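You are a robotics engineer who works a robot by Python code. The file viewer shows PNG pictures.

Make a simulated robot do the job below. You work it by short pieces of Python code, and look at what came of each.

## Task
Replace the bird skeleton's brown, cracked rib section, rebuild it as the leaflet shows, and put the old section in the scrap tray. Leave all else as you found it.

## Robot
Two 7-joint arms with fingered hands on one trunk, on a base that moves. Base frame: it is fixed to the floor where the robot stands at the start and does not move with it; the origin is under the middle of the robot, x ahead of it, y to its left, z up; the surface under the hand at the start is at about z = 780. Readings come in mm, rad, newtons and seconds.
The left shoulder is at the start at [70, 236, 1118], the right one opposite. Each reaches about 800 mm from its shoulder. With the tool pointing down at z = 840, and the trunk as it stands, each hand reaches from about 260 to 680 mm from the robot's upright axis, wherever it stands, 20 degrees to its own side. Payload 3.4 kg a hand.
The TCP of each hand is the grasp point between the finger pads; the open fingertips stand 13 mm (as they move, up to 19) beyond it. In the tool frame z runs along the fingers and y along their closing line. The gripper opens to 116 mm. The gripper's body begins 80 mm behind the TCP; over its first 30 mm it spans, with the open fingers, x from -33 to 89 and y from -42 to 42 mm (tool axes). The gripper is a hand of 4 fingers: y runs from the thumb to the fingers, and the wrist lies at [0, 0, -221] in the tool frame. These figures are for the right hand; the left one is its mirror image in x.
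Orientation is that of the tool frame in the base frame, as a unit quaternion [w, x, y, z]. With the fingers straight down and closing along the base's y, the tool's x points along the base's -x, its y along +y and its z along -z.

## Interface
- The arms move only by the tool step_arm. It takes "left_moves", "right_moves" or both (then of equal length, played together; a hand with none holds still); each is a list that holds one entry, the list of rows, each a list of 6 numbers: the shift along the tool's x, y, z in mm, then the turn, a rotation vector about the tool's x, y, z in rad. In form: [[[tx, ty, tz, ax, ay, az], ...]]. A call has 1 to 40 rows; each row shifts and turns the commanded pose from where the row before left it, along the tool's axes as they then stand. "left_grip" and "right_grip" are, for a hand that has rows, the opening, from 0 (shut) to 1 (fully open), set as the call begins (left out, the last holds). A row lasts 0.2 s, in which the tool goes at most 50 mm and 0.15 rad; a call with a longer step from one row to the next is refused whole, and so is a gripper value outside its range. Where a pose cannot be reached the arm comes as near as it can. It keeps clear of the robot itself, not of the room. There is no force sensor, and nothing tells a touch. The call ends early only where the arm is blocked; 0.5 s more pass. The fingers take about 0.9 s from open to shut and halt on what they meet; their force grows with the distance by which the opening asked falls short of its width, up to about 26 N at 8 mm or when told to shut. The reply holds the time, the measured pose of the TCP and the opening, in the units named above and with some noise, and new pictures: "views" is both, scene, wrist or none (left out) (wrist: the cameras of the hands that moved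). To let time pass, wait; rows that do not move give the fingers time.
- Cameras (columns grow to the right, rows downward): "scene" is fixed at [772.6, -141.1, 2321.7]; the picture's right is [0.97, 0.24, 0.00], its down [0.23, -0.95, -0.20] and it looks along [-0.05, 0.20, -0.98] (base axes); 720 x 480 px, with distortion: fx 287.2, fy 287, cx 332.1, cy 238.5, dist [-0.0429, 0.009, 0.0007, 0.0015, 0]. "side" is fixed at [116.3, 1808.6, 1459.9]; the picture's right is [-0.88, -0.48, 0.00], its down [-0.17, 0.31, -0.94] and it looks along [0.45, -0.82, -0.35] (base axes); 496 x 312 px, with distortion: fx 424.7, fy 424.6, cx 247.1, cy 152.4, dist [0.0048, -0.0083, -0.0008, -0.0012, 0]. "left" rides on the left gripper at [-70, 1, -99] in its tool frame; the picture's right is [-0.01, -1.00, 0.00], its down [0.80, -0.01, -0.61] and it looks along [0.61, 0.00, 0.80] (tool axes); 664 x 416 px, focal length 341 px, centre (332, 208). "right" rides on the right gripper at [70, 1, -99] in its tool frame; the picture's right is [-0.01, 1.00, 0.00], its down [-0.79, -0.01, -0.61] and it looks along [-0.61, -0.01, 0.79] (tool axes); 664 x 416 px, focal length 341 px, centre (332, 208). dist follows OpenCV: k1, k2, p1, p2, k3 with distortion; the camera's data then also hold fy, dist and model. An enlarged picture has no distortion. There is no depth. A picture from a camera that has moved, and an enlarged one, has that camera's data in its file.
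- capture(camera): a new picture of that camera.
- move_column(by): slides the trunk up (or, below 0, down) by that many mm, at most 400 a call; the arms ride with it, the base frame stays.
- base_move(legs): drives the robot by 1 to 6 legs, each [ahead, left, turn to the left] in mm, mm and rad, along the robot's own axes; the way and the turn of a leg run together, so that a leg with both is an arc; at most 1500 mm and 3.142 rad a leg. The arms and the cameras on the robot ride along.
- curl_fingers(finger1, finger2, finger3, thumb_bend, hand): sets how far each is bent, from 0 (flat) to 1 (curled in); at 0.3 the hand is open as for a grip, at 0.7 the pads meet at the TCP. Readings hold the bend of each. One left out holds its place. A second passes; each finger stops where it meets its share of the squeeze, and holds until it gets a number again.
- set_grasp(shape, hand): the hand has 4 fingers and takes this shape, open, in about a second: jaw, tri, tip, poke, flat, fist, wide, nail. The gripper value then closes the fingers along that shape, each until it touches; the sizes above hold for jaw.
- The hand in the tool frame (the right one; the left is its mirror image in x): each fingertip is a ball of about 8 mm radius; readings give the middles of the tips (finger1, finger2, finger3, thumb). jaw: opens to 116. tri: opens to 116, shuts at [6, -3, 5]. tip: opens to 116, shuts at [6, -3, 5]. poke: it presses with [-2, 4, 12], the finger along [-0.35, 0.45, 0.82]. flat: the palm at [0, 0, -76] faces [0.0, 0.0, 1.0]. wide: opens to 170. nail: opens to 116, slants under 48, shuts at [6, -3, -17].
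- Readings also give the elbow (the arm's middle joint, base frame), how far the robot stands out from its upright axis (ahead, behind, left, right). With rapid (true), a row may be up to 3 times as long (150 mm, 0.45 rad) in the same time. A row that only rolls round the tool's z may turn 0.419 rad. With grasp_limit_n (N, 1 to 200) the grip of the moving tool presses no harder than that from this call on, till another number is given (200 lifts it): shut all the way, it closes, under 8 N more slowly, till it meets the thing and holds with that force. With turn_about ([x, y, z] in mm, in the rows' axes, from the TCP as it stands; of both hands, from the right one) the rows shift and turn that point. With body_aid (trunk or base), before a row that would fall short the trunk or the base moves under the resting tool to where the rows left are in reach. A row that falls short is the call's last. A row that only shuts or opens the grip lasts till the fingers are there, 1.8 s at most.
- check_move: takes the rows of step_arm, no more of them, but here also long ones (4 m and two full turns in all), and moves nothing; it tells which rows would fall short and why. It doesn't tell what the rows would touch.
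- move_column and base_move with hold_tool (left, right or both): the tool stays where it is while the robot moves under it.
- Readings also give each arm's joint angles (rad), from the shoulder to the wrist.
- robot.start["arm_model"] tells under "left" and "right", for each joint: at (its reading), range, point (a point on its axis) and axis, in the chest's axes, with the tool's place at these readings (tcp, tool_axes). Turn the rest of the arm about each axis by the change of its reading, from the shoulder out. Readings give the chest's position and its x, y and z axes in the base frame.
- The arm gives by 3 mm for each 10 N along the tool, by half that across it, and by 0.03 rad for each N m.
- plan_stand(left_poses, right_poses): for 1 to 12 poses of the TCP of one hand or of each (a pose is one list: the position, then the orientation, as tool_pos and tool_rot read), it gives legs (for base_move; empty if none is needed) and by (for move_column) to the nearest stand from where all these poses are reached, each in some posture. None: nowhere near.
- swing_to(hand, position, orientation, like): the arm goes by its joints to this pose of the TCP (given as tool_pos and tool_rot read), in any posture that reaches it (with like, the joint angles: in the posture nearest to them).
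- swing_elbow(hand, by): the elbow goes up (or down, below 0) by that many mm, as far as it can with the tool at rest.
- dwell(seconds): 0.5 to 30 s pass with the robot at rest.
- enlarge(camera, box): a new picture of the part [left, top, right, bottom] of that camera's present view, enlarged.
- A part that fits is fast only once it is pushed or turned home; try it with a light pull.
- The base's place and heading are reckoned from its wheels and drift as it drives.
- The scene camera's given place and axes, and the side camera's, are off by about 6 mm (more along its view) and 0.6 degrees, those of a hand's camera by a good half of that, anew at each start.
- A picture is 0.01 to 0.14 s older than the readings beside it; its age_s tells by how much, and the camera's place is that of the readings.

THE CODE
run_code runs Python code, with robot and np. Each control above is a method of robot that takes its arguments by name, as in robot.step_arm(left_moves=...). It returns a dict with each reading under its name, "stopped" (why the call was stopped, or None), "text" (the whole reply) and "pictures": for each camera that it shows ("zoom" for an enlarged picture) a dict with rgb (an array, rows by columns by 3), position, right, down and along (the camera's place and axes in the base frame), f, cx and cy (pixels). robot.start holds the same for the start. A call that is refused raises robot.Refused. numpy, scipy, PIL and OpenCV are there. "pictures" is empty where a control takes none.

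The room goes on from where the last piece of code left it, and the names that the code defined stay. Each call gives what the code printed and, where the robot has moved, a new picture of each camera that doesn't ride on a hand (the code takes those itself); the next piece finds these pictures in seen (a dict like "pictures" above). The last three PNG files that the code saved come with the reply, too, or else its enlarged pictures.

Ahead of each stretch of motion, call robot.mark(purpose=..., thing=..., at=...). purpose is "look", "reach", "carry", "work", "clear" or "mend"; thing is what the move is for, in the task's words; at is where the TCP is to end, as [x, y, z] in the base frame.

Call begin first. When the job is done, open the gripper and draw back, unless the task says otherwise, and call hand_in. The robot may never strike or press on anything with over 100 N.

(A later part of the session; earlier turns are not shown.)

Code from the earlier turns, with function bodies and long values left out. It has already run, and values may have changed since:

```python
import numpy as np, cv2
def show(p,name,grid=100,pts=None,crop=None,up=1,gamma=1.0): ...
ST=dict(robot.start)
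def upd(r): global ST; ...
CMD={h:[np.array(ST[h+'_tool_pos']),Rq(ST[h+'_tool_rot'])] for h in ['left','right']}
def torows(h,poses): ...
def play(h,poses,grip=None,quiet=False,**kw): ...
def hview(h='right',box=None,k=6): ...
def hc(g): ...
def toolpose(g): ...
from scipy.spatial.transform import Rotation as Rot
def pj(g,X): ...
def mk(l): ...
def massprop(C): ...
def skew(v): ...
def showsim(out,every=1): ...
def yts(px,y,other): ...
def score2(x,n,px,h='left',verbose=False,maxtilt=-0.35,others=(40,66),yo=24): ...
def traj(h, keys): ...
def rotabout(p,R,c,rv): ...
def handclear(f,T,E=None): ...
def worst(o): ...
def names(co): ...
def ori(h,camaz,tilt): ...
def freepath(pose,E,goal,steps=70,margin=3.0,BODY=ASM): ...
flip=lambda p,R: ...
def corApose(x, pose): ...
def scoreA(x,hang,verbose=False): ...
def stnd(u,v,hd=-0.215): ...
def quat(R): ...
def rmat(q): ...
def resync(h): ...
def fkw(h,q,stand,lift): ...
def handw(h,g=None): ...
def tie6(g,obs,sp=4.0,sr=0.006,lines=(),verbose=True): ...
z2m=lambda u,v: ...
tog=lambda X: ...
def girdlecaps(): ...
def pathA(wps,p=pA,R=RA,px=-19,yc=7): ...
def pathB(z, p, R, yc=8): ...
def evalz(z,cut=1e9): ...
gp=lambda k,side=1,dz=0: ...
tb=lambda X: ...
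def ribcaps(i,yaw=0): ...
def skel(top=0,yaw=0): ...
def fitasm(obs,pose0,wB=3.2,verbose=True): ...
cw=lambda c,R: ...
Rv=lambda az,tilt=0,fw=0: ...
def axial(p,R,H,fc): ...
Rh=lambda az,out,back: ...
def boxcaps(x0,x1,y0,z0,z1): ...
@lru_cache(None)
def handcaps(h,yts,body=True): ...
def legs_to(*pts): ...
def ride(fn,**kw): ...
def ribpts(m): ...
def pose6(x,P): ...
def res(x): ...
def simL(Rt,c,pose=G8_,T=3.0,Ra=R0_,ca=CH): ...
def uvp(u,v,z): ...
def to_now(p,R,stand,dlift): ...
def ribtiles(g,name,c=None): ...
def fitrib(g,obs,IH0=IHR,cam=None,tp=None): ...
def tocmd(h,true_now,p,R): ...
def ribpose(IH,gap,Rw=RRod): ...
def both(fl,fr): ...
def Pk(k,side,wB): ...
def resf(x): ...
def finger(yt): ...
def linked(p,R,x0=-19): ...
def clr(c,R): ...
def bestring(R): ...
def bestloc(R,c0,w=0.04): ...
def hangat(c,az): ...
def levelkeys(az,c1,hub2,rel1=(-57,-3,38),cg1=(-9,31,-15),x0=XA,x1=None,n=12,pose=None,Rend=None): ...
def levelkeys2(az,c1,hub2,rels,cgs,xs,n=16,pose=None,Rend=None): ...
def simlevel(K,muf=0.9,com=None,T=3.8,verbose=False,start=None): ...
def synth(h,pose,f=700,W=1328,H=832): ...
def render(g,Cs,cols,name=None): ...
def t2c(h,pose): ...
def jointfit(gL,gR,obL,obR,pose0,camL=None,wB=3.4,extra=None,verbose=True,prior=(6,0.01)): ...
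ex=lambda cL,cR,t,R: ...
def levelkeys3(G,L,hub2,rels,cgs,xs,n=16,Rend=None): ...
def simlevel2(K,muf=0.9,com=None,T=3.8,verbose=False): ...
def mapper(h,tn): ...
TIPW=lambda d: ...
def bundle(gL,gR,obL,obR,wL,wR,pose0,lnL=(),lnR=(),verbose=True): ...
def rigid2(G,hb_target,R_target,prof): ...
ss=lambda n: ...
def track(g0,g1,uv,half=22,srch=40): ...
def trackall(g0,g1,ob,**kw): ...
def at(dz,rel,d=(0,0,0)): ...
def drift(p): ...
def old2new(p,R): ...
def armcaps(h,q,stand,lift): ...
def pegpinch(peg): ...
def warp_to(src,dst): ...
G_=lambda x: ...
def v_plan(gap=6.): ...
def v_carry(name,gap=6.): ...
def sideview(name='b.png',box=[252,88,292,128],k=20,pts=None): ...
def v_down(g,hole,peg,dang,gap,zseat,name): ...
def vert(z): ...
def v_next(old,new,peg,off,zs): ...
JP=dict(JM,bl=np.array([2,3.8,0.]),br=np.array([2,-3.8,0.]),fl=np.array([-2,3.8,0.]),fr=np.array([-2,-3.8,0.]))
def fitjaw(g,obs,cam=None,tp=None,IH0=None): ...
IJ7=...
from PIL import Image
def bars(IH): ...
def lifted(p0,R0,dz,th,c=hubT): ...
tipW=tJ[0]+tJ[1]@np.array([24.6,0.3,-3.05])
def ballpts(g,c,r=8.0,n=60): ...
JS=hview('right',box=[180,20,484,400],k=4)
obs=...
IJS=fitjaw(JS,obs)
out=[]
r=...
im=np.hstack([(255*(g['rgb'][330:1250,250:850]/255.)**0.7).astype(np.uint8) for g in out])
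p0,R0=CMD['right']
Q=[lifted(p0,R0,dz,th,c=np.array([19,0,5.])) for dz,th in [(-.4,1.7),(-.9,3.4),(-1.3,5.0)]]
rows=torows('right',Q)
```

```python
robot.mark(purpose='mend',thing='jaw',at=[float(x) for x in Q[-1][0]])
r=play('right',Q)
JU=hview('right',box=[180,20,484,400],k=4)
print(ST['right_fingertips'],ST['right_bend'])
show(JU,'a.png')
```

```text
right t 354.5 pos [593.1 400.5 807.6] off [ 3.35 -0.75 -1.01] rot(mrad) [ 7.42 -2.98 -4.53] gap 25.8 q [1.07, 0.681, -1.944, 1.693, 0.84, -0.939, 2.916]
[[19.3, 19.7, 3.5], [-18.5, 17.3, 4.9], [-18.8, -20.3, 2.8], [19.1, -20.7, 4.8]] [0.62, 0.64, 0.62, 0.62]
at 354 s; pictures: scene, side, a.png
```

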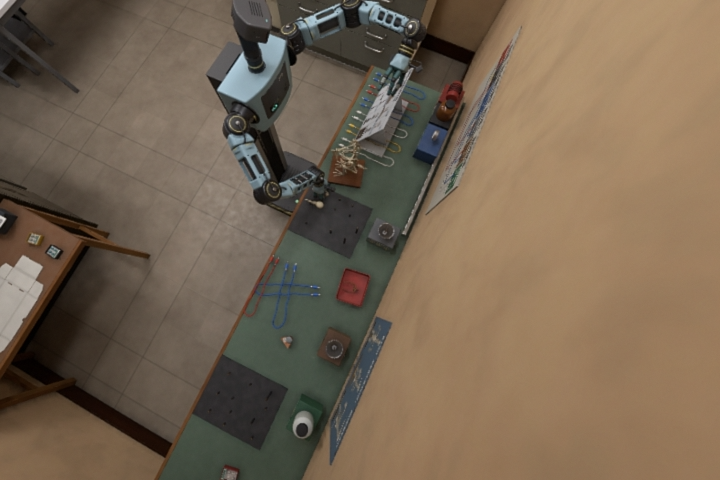

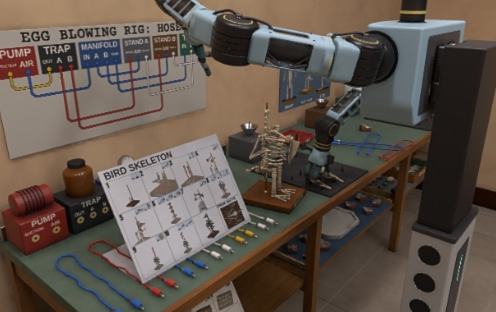

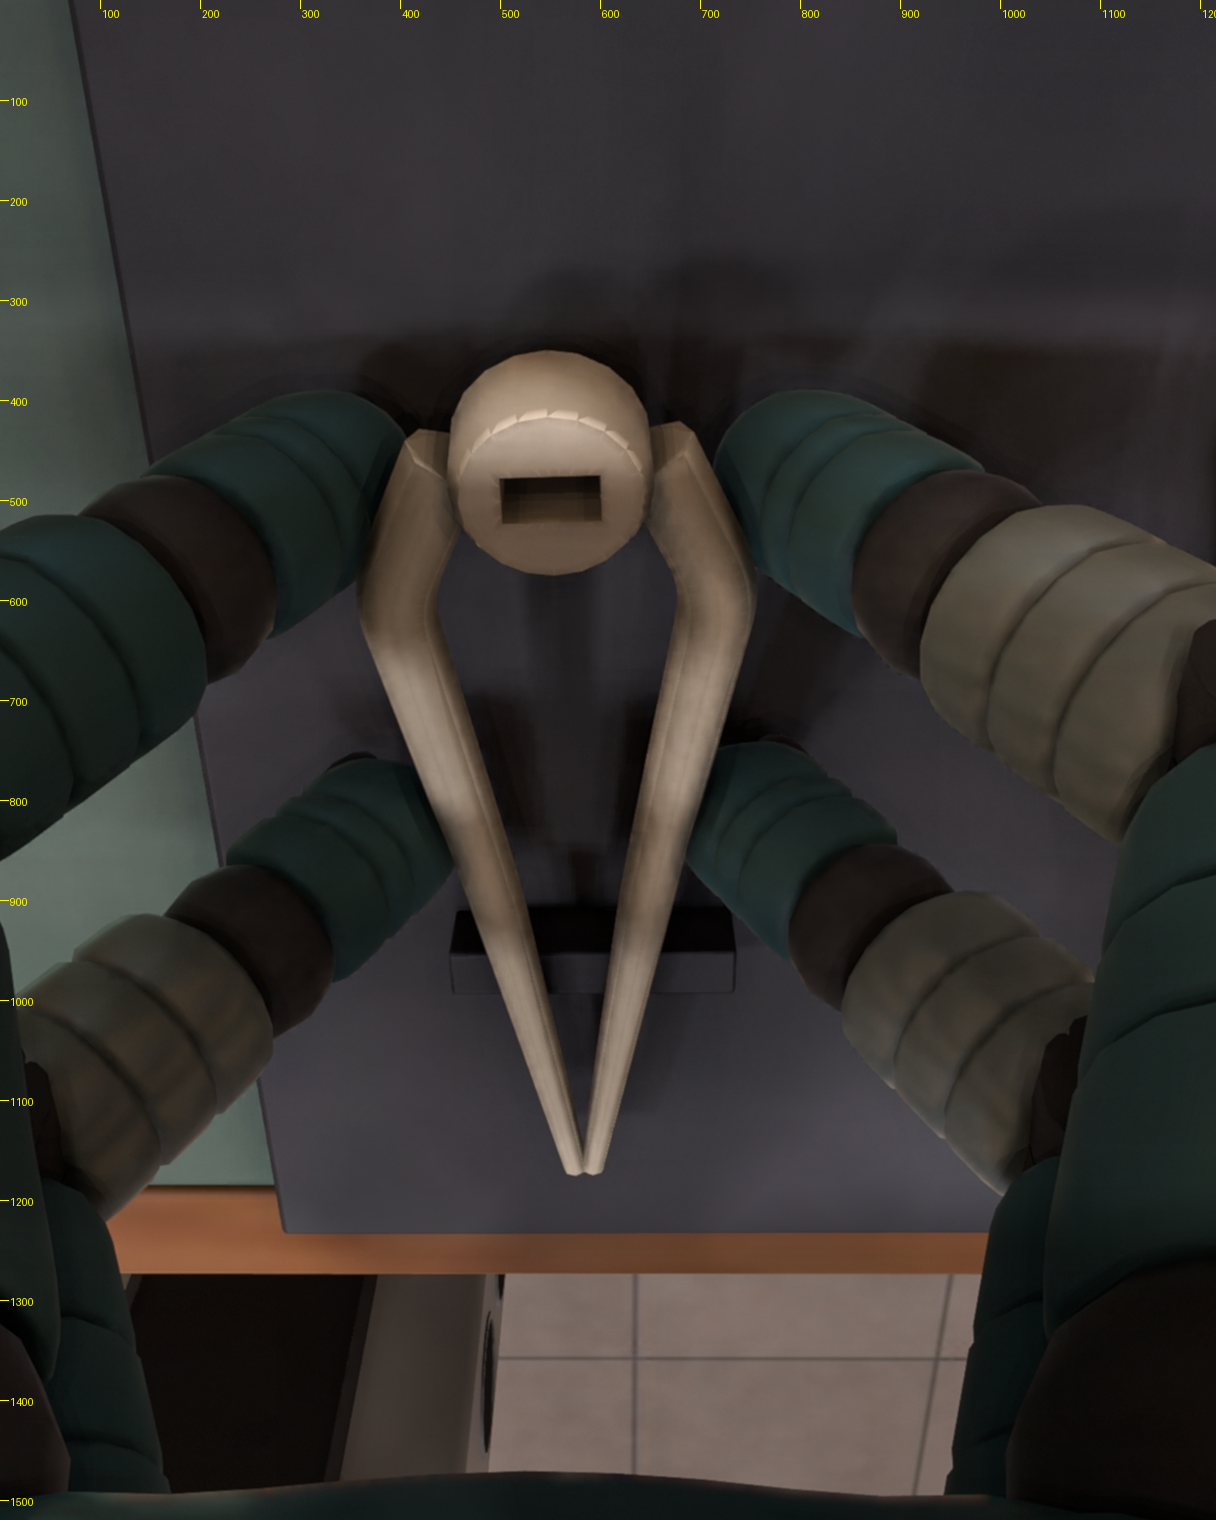

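```python
obs=dict(bl=(499.5,479),br=(600,475.5),fl=(502.5,523.5),fr=(601.5,520.5),tipL=(575,1172),tipR=(594,1171),rootL=(420,430),rootR=(679,422))
IJU=fitjaw(JU,obs); bars(IJU); bars(IJ7)
pts=np.vstack([ballpts(JU,c) for c in ST['right_fingertips']])
show(JU,'a.png',crop=[150,330,1000,1050],up=1.6,gamma=0.7,pts=pts)
```

```text
res [-1.2 -2.5  0.7 -2.  -0.3  1.4  0.2  1.2 -0.1 -0.4  0.2 -0.2  1.5  3.3  0.4  3.1  1.3] 
 hub top in tool [23.72 -1.59 -6.42] rot [ 1.48  2.01 -0.51] sd [0.25 0.04 0.51 0.53 0.22 0.1 ]
nearL [ 17.8 -12.6  -2. ]; nearR [18.   9.3 -1.4]; farL [-20.2  -9.   -0.4]; farR [-20.    6.4   0. ]; 
nearL [ 18.6 -11.6  -0.2]; nearR [18.6 10.3  0.6]; farL [-19.4  -8.3  -1.1]; farR [-19.4   7.1  -0.5];
at 354 s; pictures: a.png
```

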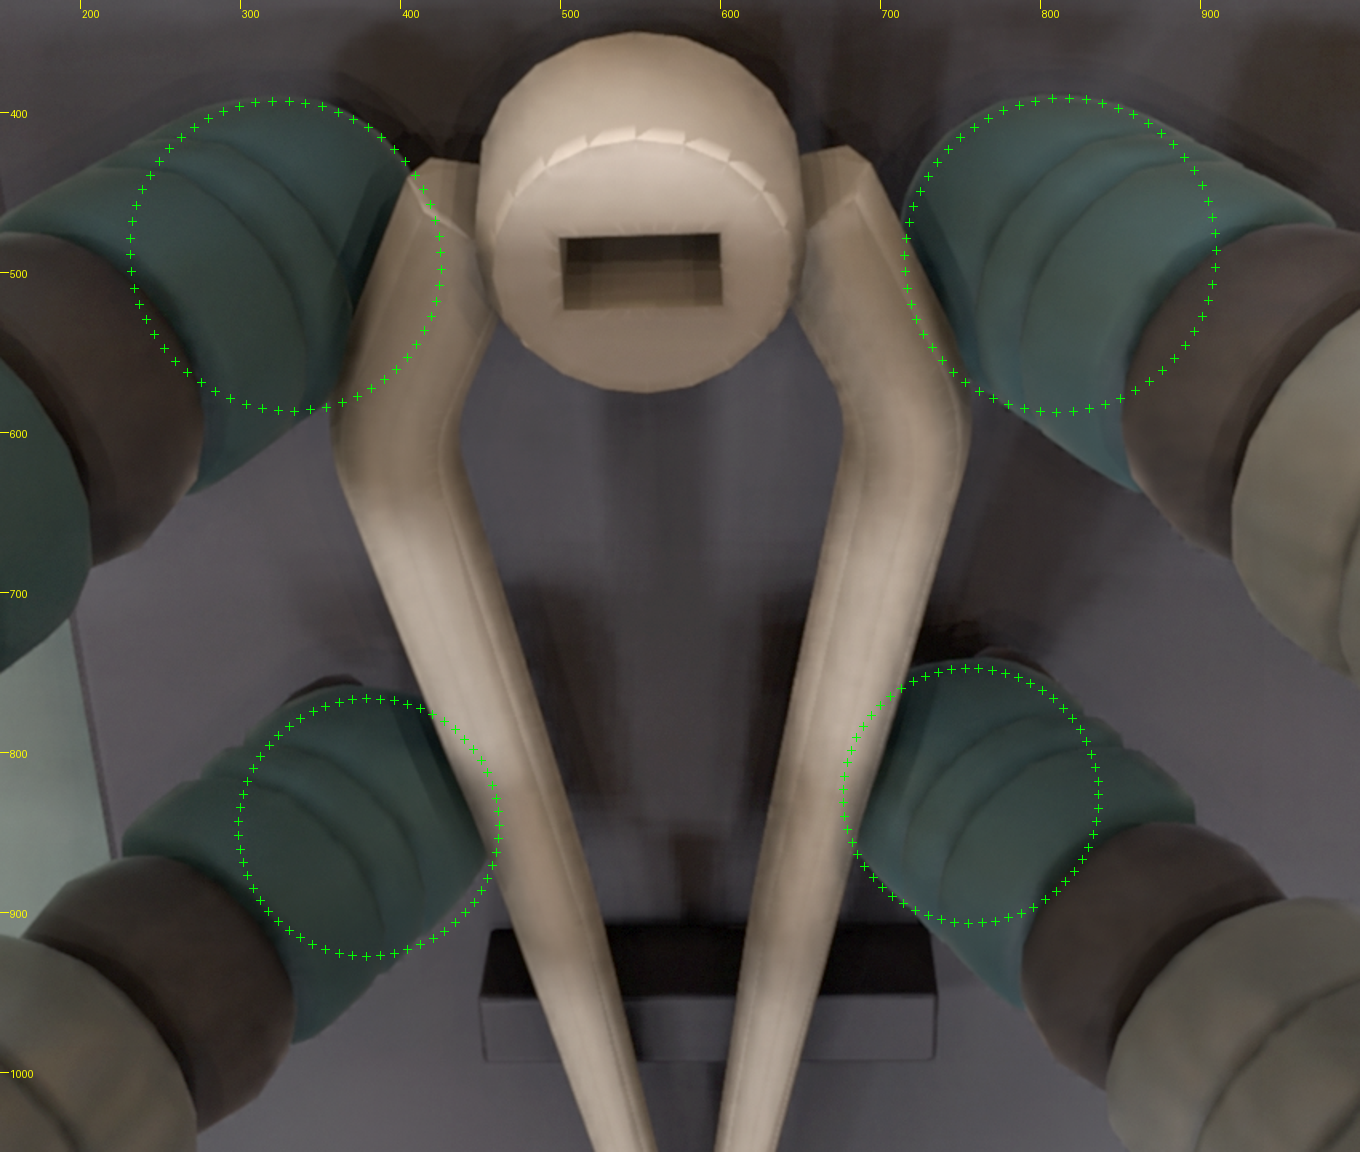

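```python
r=robot.curl_fingers(finger2=.642,finger3=.637,hand='right'); upd(r)
print(ST['t'],ST['right_fingertips'],ST['right_bend'])
JV=hview('right',box=[180,20,484,400],k=4)
show(JV,'a.png')
```

```text
355.4 [[18.4, 20.2, 5.0], [-18.7, 16.4, 4.2], [-18.7, -16.4, 5.4], [19.1, -20.7, 4.8]] [0.62, 0.64, 0.64, 0.62]
at 356 s; pictures: scene, side, a.png
```

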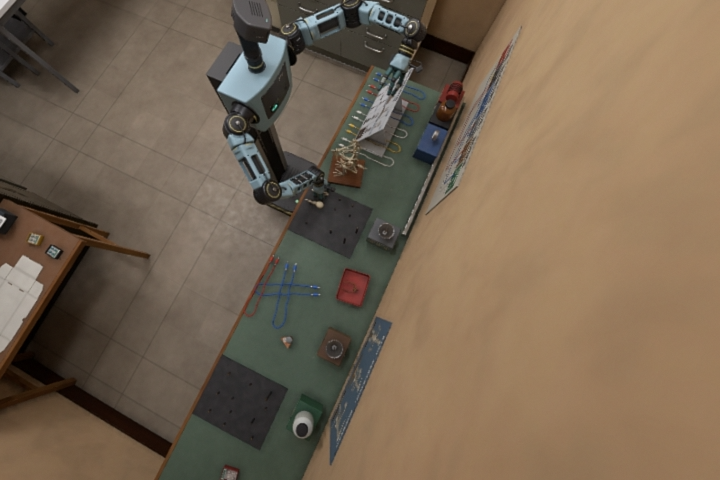

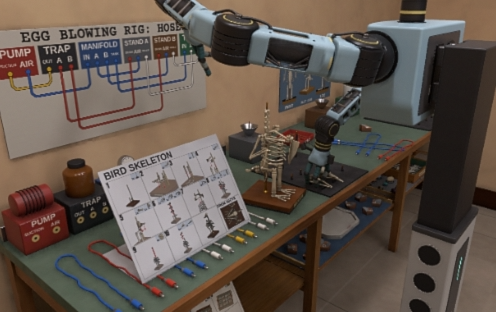

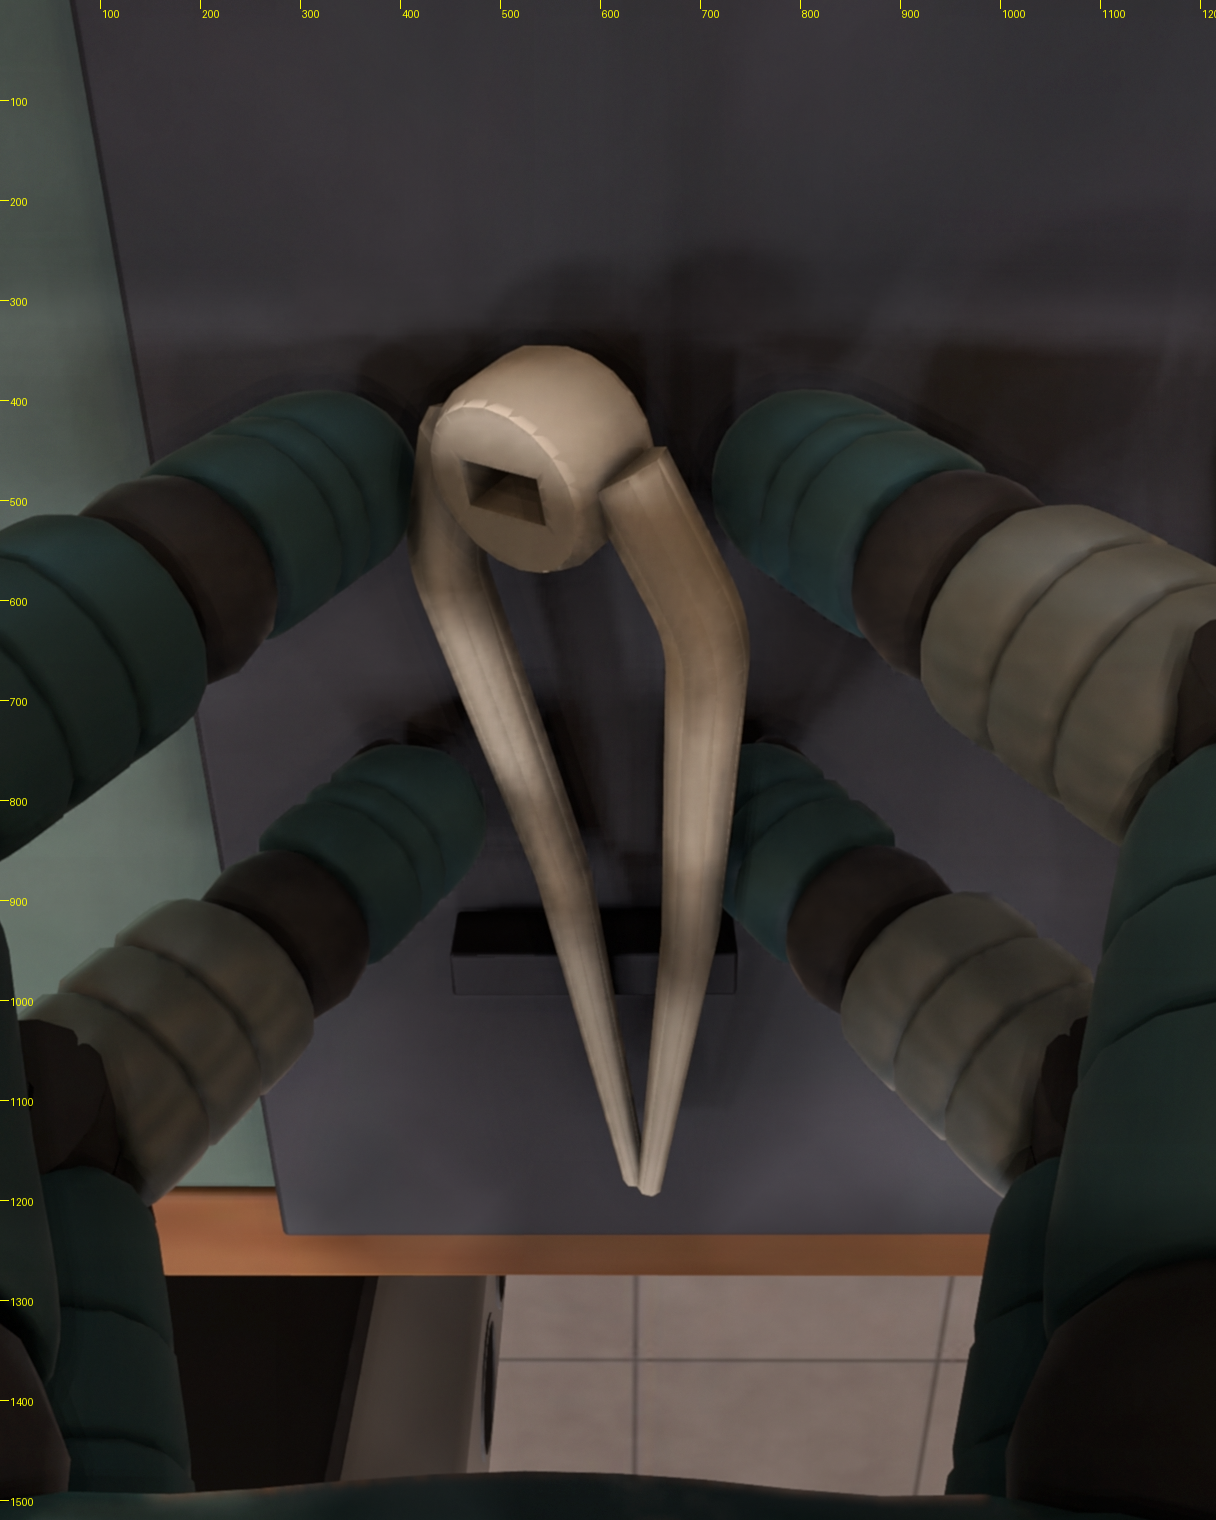

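```python
JW=hview('right',box=[180,20,484,400],k=4)
show(JW,'a.png',grid=20,crop=[360,320,800,640],up=3.2,gamma=0.7)
show(JW,'b.png',grid=20,crop=[400,700,800,1240],up=2,gamma=0.7)
print(np.abs(JW['rgb'].astype(float)-JV['rgb']).mean())
```

```text
2.797010618651893
at 356 s; pictures: a.png, b.png
```

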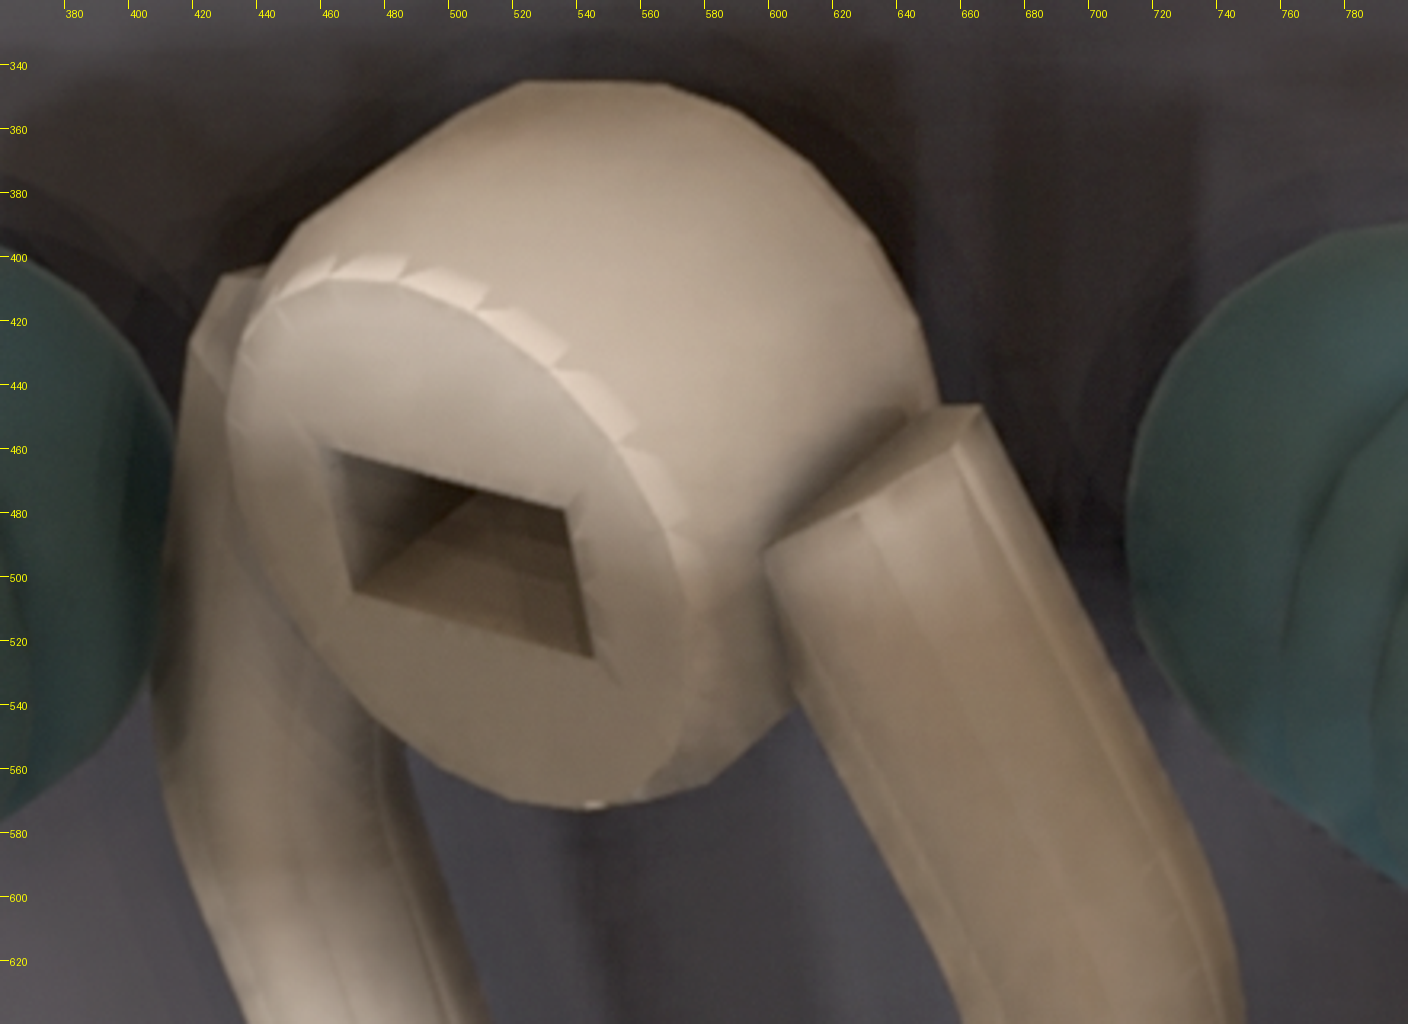

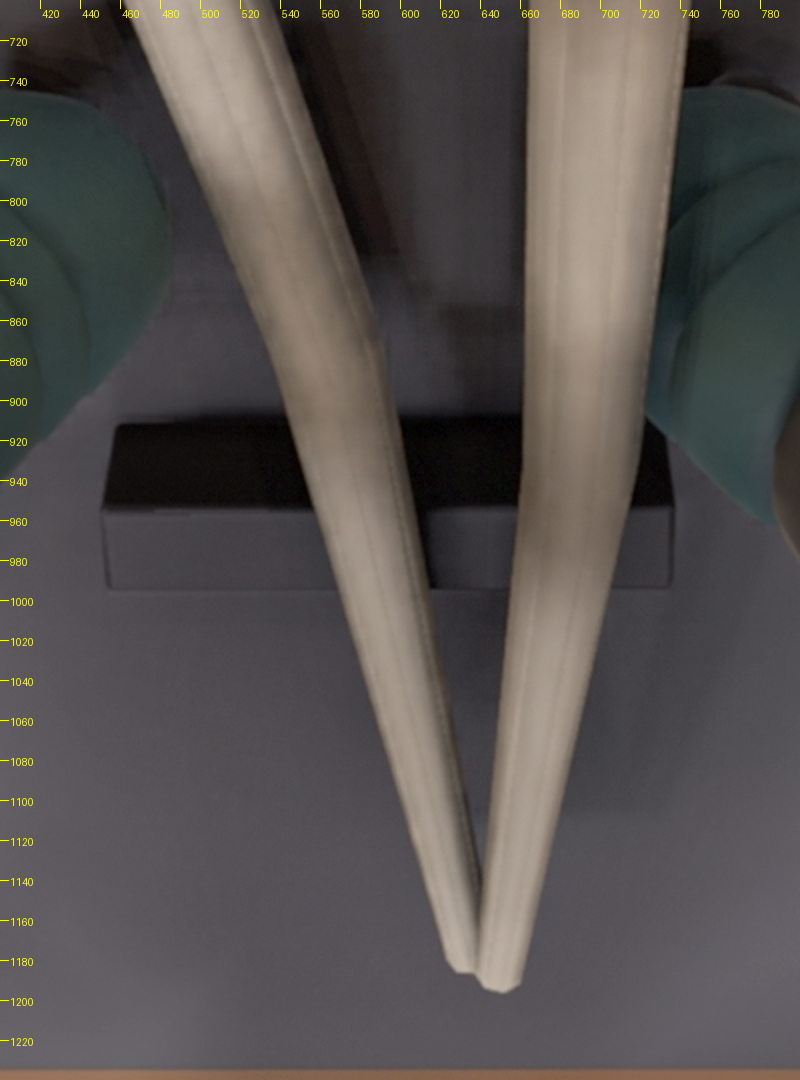

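```python
from scipy.optimize import least_squares
def fitj2(g,obs,x0,wt=None):
    cam=hc(g); tp,tR=toolpose(g)
    F=np.diag([1.,-1,-1])
    def res(x):
        R=Rot.from_rotvec(x[3:]).as_matrix()@F
        o=[]
        for k,uv in obs.items():
            e=pj(cam,tp+tR@(x[:3]+R@np.array(JP[k])))-np.array(uv)
            o+=list(e*(wt or {}).get(k,1.0))
        return np.array(o)
    s=least_squares(res,x0)
    print('res',np.round(s.fun,1),'\npos',np.round(s.x[:3],2),'rot',np.round(np.degrees(s.x[3:]),1))
    return s.x[:3],Rot.from_rotvec(s.x[3:]).as_matrix()@F
obs=dict(bl=(461,459),br=(536.5,479),fl=(470,505),fr=(545.5,526),tipL=(632,1182),tipR=(650,1192),rootR=(660,449))
IJW=fitj2(JW,obs,np.array([24,-4,-6,-0.6,0,0]),wt=dict(rootR=0.15))
bars(IJW)
tW=toolpose(JW)
print('peg tip in tool',tW[1].T@(tipW-tW[0]))
print('peg tip in jaw',IJW[1].T@(tW[1].T@(tipW-tW[0])-IJW[0]))
for q in [(-5,10.7,-4.5),(-5,-10.7,-4.5),(-10,12,-4.5),(-10,-12,-4.5),(-44,7.7,-4.7),(-44,-7.7,-4.7),(-64,5.1,-4.8),(-64,-5.1,-4.8),(0,0,-5.2)]:
    print(q,np.round(IJW[0]+IJW[1]@np.array(q),1),np.round(tW[0]+tW[1]@(IJW[0]+IJW[1]@np.array(q)),1))
print(tW)
```

```text
res [ 0.2 -0.6  1.5 -0.7 -0.5  0.5 -0.7  0.7  1.   0.3 -0.9 -0.3 -3.6  0.5] 
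pos [24.11 -5.24 -5.89] rot [-36.9   2.1  -4.6]
nearL [ 17.7 -10.8   4.3]; nearR [19.1  6.7 -8.8]; farL [-19.9  -4.8   2.9]; farR [-19.    7.5  -6.4]; 
peg tip in tool [18.15 -0.02  5.02]
peg tip in jaw [ -6.47   2.78 -11.49]
(-5, 10.7, -4.5) [ 18.7 -10.6   4.2] [613.2 407.1 806.5]
(-5, -10.7, -4.5) [20.1  6.4 -8.7] [608.9 390.5 819.3]
(-10, 12, -4.5) [ 13.6 -11.2   5. ] [608.5 408.7 804.9]
(-10, -12, -4.5) [15.2  7.9 -9.4] [603.8 390.1 819.3]
(-44, 7.7, -4.7) [-19.9  -4.8   2.9] [574.4 409.6 802.1]
(-44, -7.7, -4.7) [-19.    7.5  -6.4] [571.3 397.7 811.4]
(-64, 5.1, -4.8) [-39.7  -0.9   1.6] [554.3 410.1 800.5]
(-64, -5.1, -4.8) [-39.1   7.2  -4.6] [552.3 402.2 806.6]
(0, 0, -5.2) [24.4 -2.1 -1.7] [616.  397.7 813.1]
(array([592.19, 400.8 , 807.84]), array([[ 0.97, -0.21,  0.14],
       [-0.21, -0.98, -0.03],
       [ 0.15, -0.01, -0.99]]))
at 356 s; pictures: none, as the robot has not moved
```

```python
p0,R0=CMD['right']
Q=[]
for s in (0.15,0.4,0.65,0.87,1.0):
    p,R=lifted(p0,R0,-0.8*s,-9.3*s,c=np.array([-18.7,0,4.8]))
    Q.append((p+R0[:,1]*0.4*s,R))
robot.mark(purpose='mend',thing='jaw',at=[float(x) for x in Q[-1][0]])
r=play('right',Q)
JX=hview('right',box=[180,20,484,400],k=4)
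print(ST['right_fingertips'],ST['right_bend'])
show(JX,'a.png')
```

```text
right t 356.9 pos [593.9 399.9 803.4] off [ 3.29 -0.75 -1.44] rot(mrad) [-0.38 -3.31 -6.45] gap 25.9 q [1.08, 0.62, -1.909, 1.552, 1.119, -0.981, 2.697]
[[18.4, 20.2, 5.0], [-19.5, 17.3, 4.1], [-19.3, -18.1, 4.4], [19.1, -20.7, 4.8]] [0.62, 0.64, 0.63, 0.62]
at 357 s; pictures: scene, side, a.png
```

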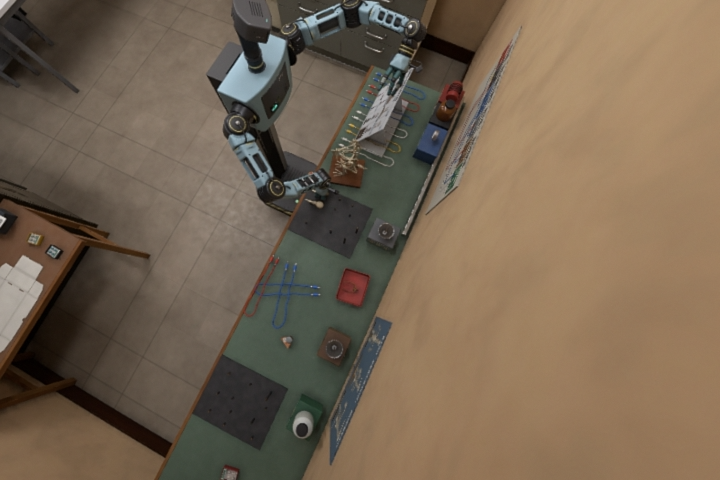

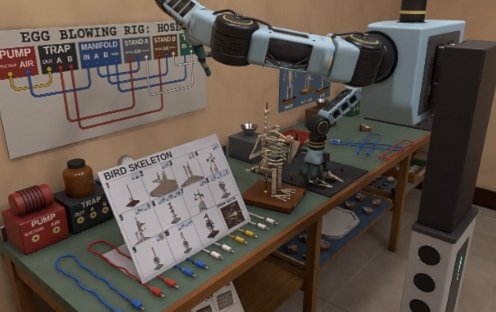

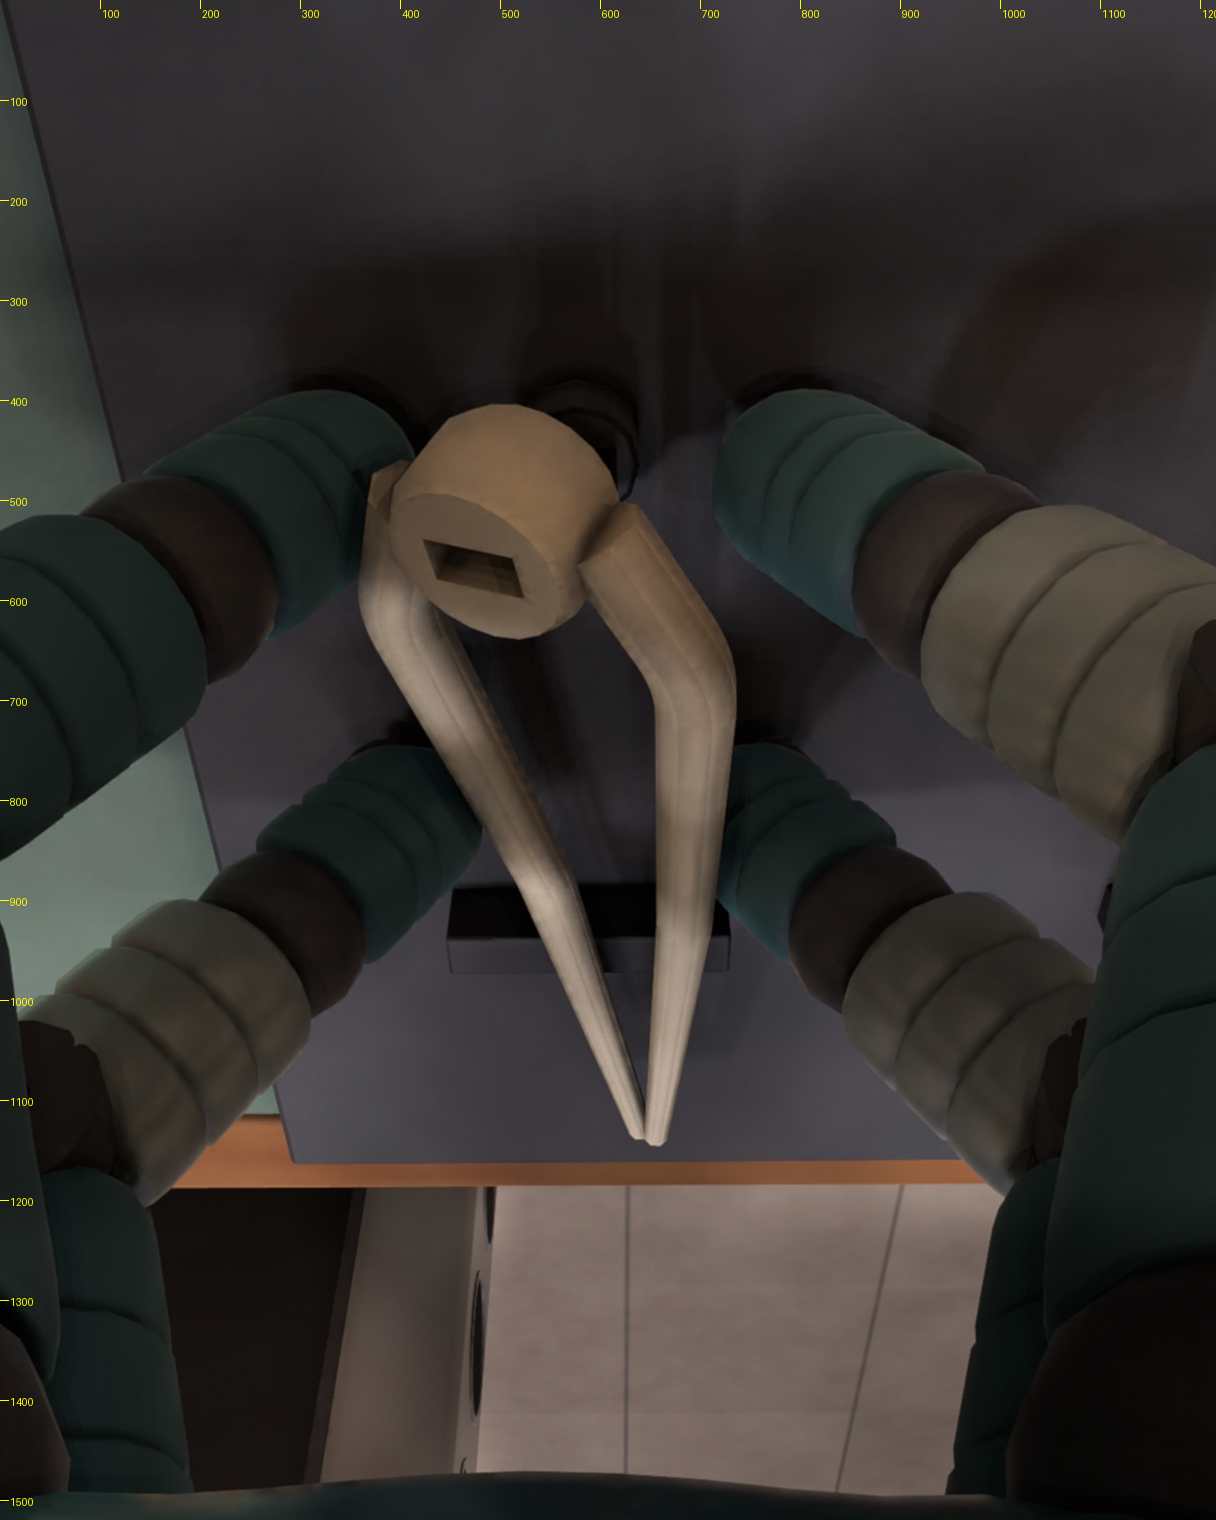

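```python
show(JX,'a.png',grid=20,crop=[320,360,780,700],up=3,gamma=0.6)
obs=dict(bl=(423,539),br=(512.5,558),fl=(436.5,578),fr=(524.5,598),tipL=(638,1135),tipR=(655,1142),rootR=(632,506))
IJX=fitj2(JX,obs,np.array([22,-7,-10,-0.5,0.2,0]),wt=dict(rootR=0.15))
def jreport(g,IH):
    t=toolpose(g)
    print('peg tip in tool',t[1].T@(tipW-t[0]),' in jaw',IH[1].T@(t[1].T@(tipW-t[0])-IH[0]))
    for q in [(-4,10.4,-4.5),(-4,-10.4,-4.5),(-44,7.7,-4.7),(-44,-7.7,-4.7),(-64,5.1,-4.8),(-64,-5.1,-4.8),(0,0,-5.2),(0,0,-10.4)]:
        print(q,np.round(IH[0]+IH[1]@np.array(q),1),np.round(t[0]+t[1]@(IH[0]+IH[1]@np.array(q)),1))
    print(t[0])
jreport(JX,IJX)
```

```text
res [ 0.7 -1.6  1.1 -1.9 -0.6  2.  -0.9  1.4 -0.   0.1  0.1 -0.2 -2.8  2. ] 
pos [ 21.46  -7.1  -12.78] rot [-26.9  10.5  -4.8]
peg tip in tool [17.64 -0.35 -1.75]  in jaw [ -6.28  -0.81 -11.9 ]
(-4, 10.4, -4.5) [ 18.  -13.9  -3.5] [613.8 409.9 807.2]
(-4, -10.4, -4.5) [ 18.8   4.6 -13. ] [610.7 391.7 816.7]
(-44, 7.7, -4.7) [-21.1  -6.5   1.7] [573.9 411.1 802.7]
(-44, -7.7, -4.7) [-20.5   7.2  -5.3] [571.7 397.6 809.7]
(-64, 5.1, -4.8) [-40.5  -1.7   3.7] [553.8 410.7 801. ]
(-64, -5.1, -4.8) [-40.1   7.4  -1. ] [552.3 401.7 805.6]
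(0, 0, -5.2) [22.5 -4.8 -8.2] [616.2 400.1 811.9]
(0, 0, -10.4) [23.5 -2.5 -3.7] [616.6 397.7 807.4]
[593.13 400.29 804.05]
at 357 s; pictures: a.png
```

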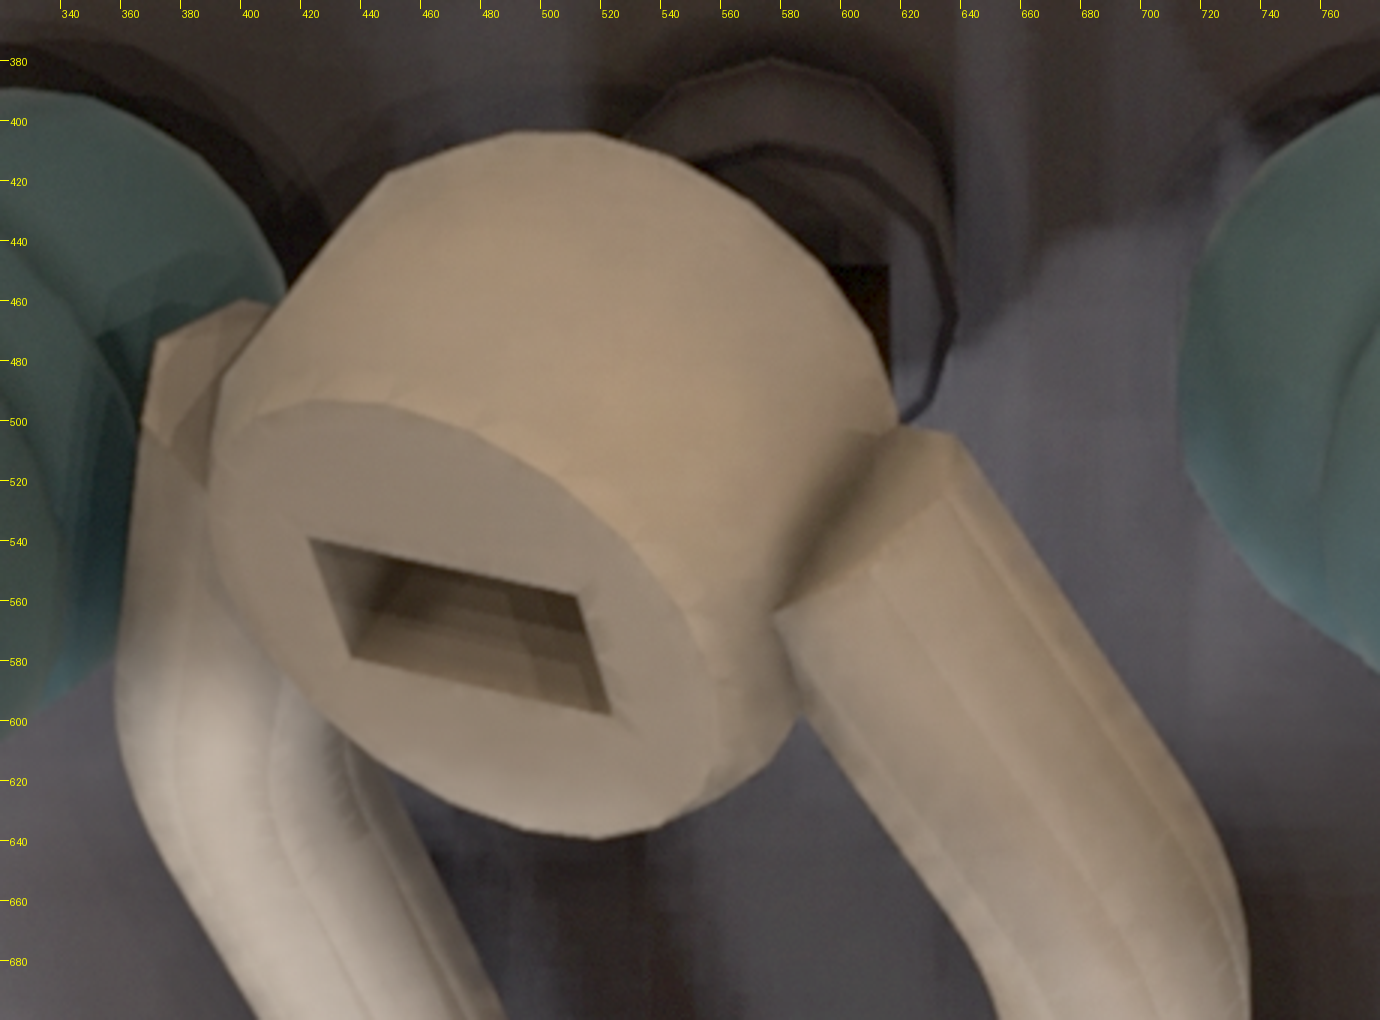

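```python
robot.mark(purpose='mend',thing='jaw',at=[float(x) for x in CMD['right'][0]+[0,0,2.5]])
r=robot.curl_fingers(finger1=.652,hand='right'); upd(r)
print(ST['t'],ST['right_fingertips'],ST['right_bend'])
p0,R0=CMD['right']
Q=[lifted(p0,R0,-0.4*s,6.0*s,c=np.array([-19,0,4.5])) for s in (0.25,0.55,0.8,1.0)]
r=play('right',Q)
JY=hview('right',box=[180,20,484,400],k=4)
print(ST['right_fingertips'],ST['right_bend'])
show(JY,'a.png')
```

```text
357.8 [[19.0, 14.9, 4.4], [-19.5, 17.3, 4.1], [-19.3, -18.1, 4.4], [19.1, -20.7, 4.8]] [0.65, 0.64, 0.63, 0.62]
right t 359.1 pos [595.3 400.9 804.3] off [ 5.21  0.14 -2.11] rot(mrad) [ 5.63  0.12 -8.41] gap 21.4 q [1.068, 0.658, -1.923, 1.635, 0.948, -0.949, 2.829]
[[19.0, 14.9, 4.4], [-19.5, 17.3, 4.1], [-19.3, -18.1, 4.4], [19.1, -20.7, 4.8]] [0.65, 0.64, 0.63, 0.62]
at 359 s; pictures: scene, side, a.png
```

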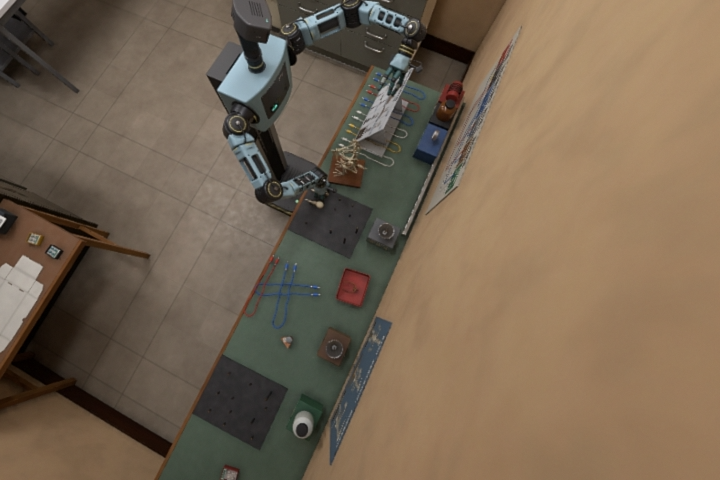

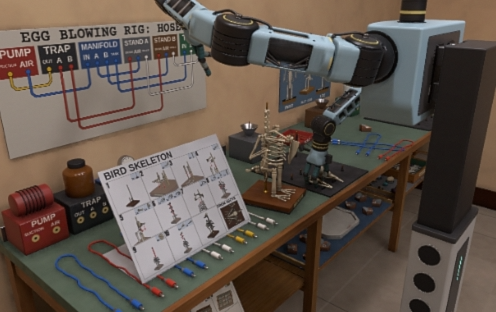

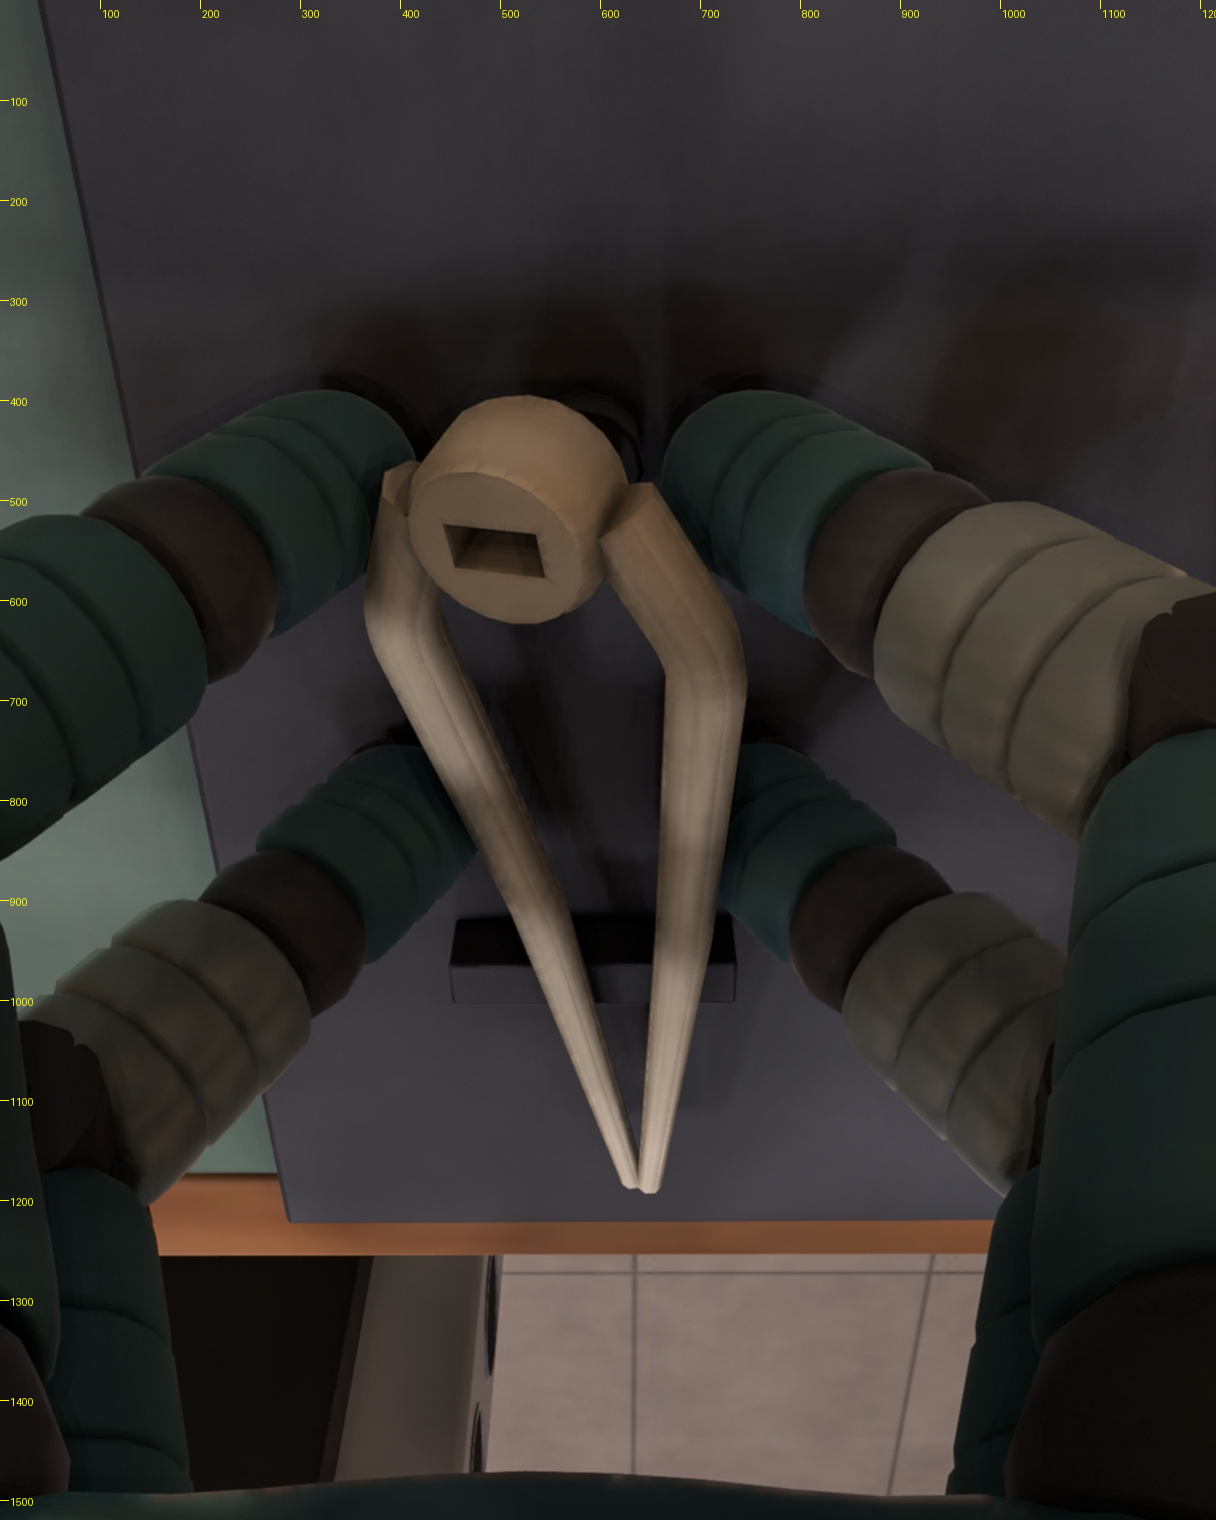

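```python
show(JY,'a.png',grid=20,crop=[320,360,780,700],up=3,gamma=0.6)
obs=dict(bl=(442.5,524),br=(535.5,534),fl=(455,566.5),fr=(546,577.5),tipL=(631,1185),tipR=(650,1189),rootR=(650,484))
IJY=fitj2(JY,obs,np.array([22,-7,-10,-0.3,0.1,0]),wt=dict(rootR=0.15))
jreport(JY,IJY)
pts=np.vstack([ballpts(JY,c) for c in ST['right_fingertips']])
show(JY,'b.png',crop=[150,330,1000,1050],up=1.6,gamma=0.5,pts=pts)
```

```text
res [ 1.2 -1.1  1.4 -1.5 -1.2  1.5 -1.2  1.1  0.4 -0.6 -0.3  0.5 -2.5  1.3] 
pos [ 21.45  -5.77 -10.13] rot [-21.    4.7  -5.3]
peg tip in tool [17.46 -0.06  1.1 ]  in jaw [ -5.25  -0.96 -12.08]
(-4, 10.4, -4.5) [ 17.1 -13.4  -1.9] [612.8 410.  808.6]
(-4, -10.4, -4.5) [18.7  5.9 -9.4] [609.5 390.9 816.1]
(-44, 7.7, -4.7) [-22.4  -6.7  -0.2] [573.1 411.9 803.4]
(-44, -7.7, -4.7) [-21.2   7.6  -5.8] [570.6 397.8 809. ]
(-64, 5.1, -4.8) [-42.   -2.1   0.2] [553.  411.7 801.3]
(-64, -5.1, -4.8) [-41.2   7.3  -3.5] [551.4 402.3 805. ]
(0, 0, -5.2) [21.9 -3.9 -5.3] [615.1 399.7 812.3]
(0, 0, -10.4) [22.4 -2.1 -0.5] [615.6 397.7 807.5]
[593.37 400.55 805.12]
at 359 s; pictures: a.png, b.png
```

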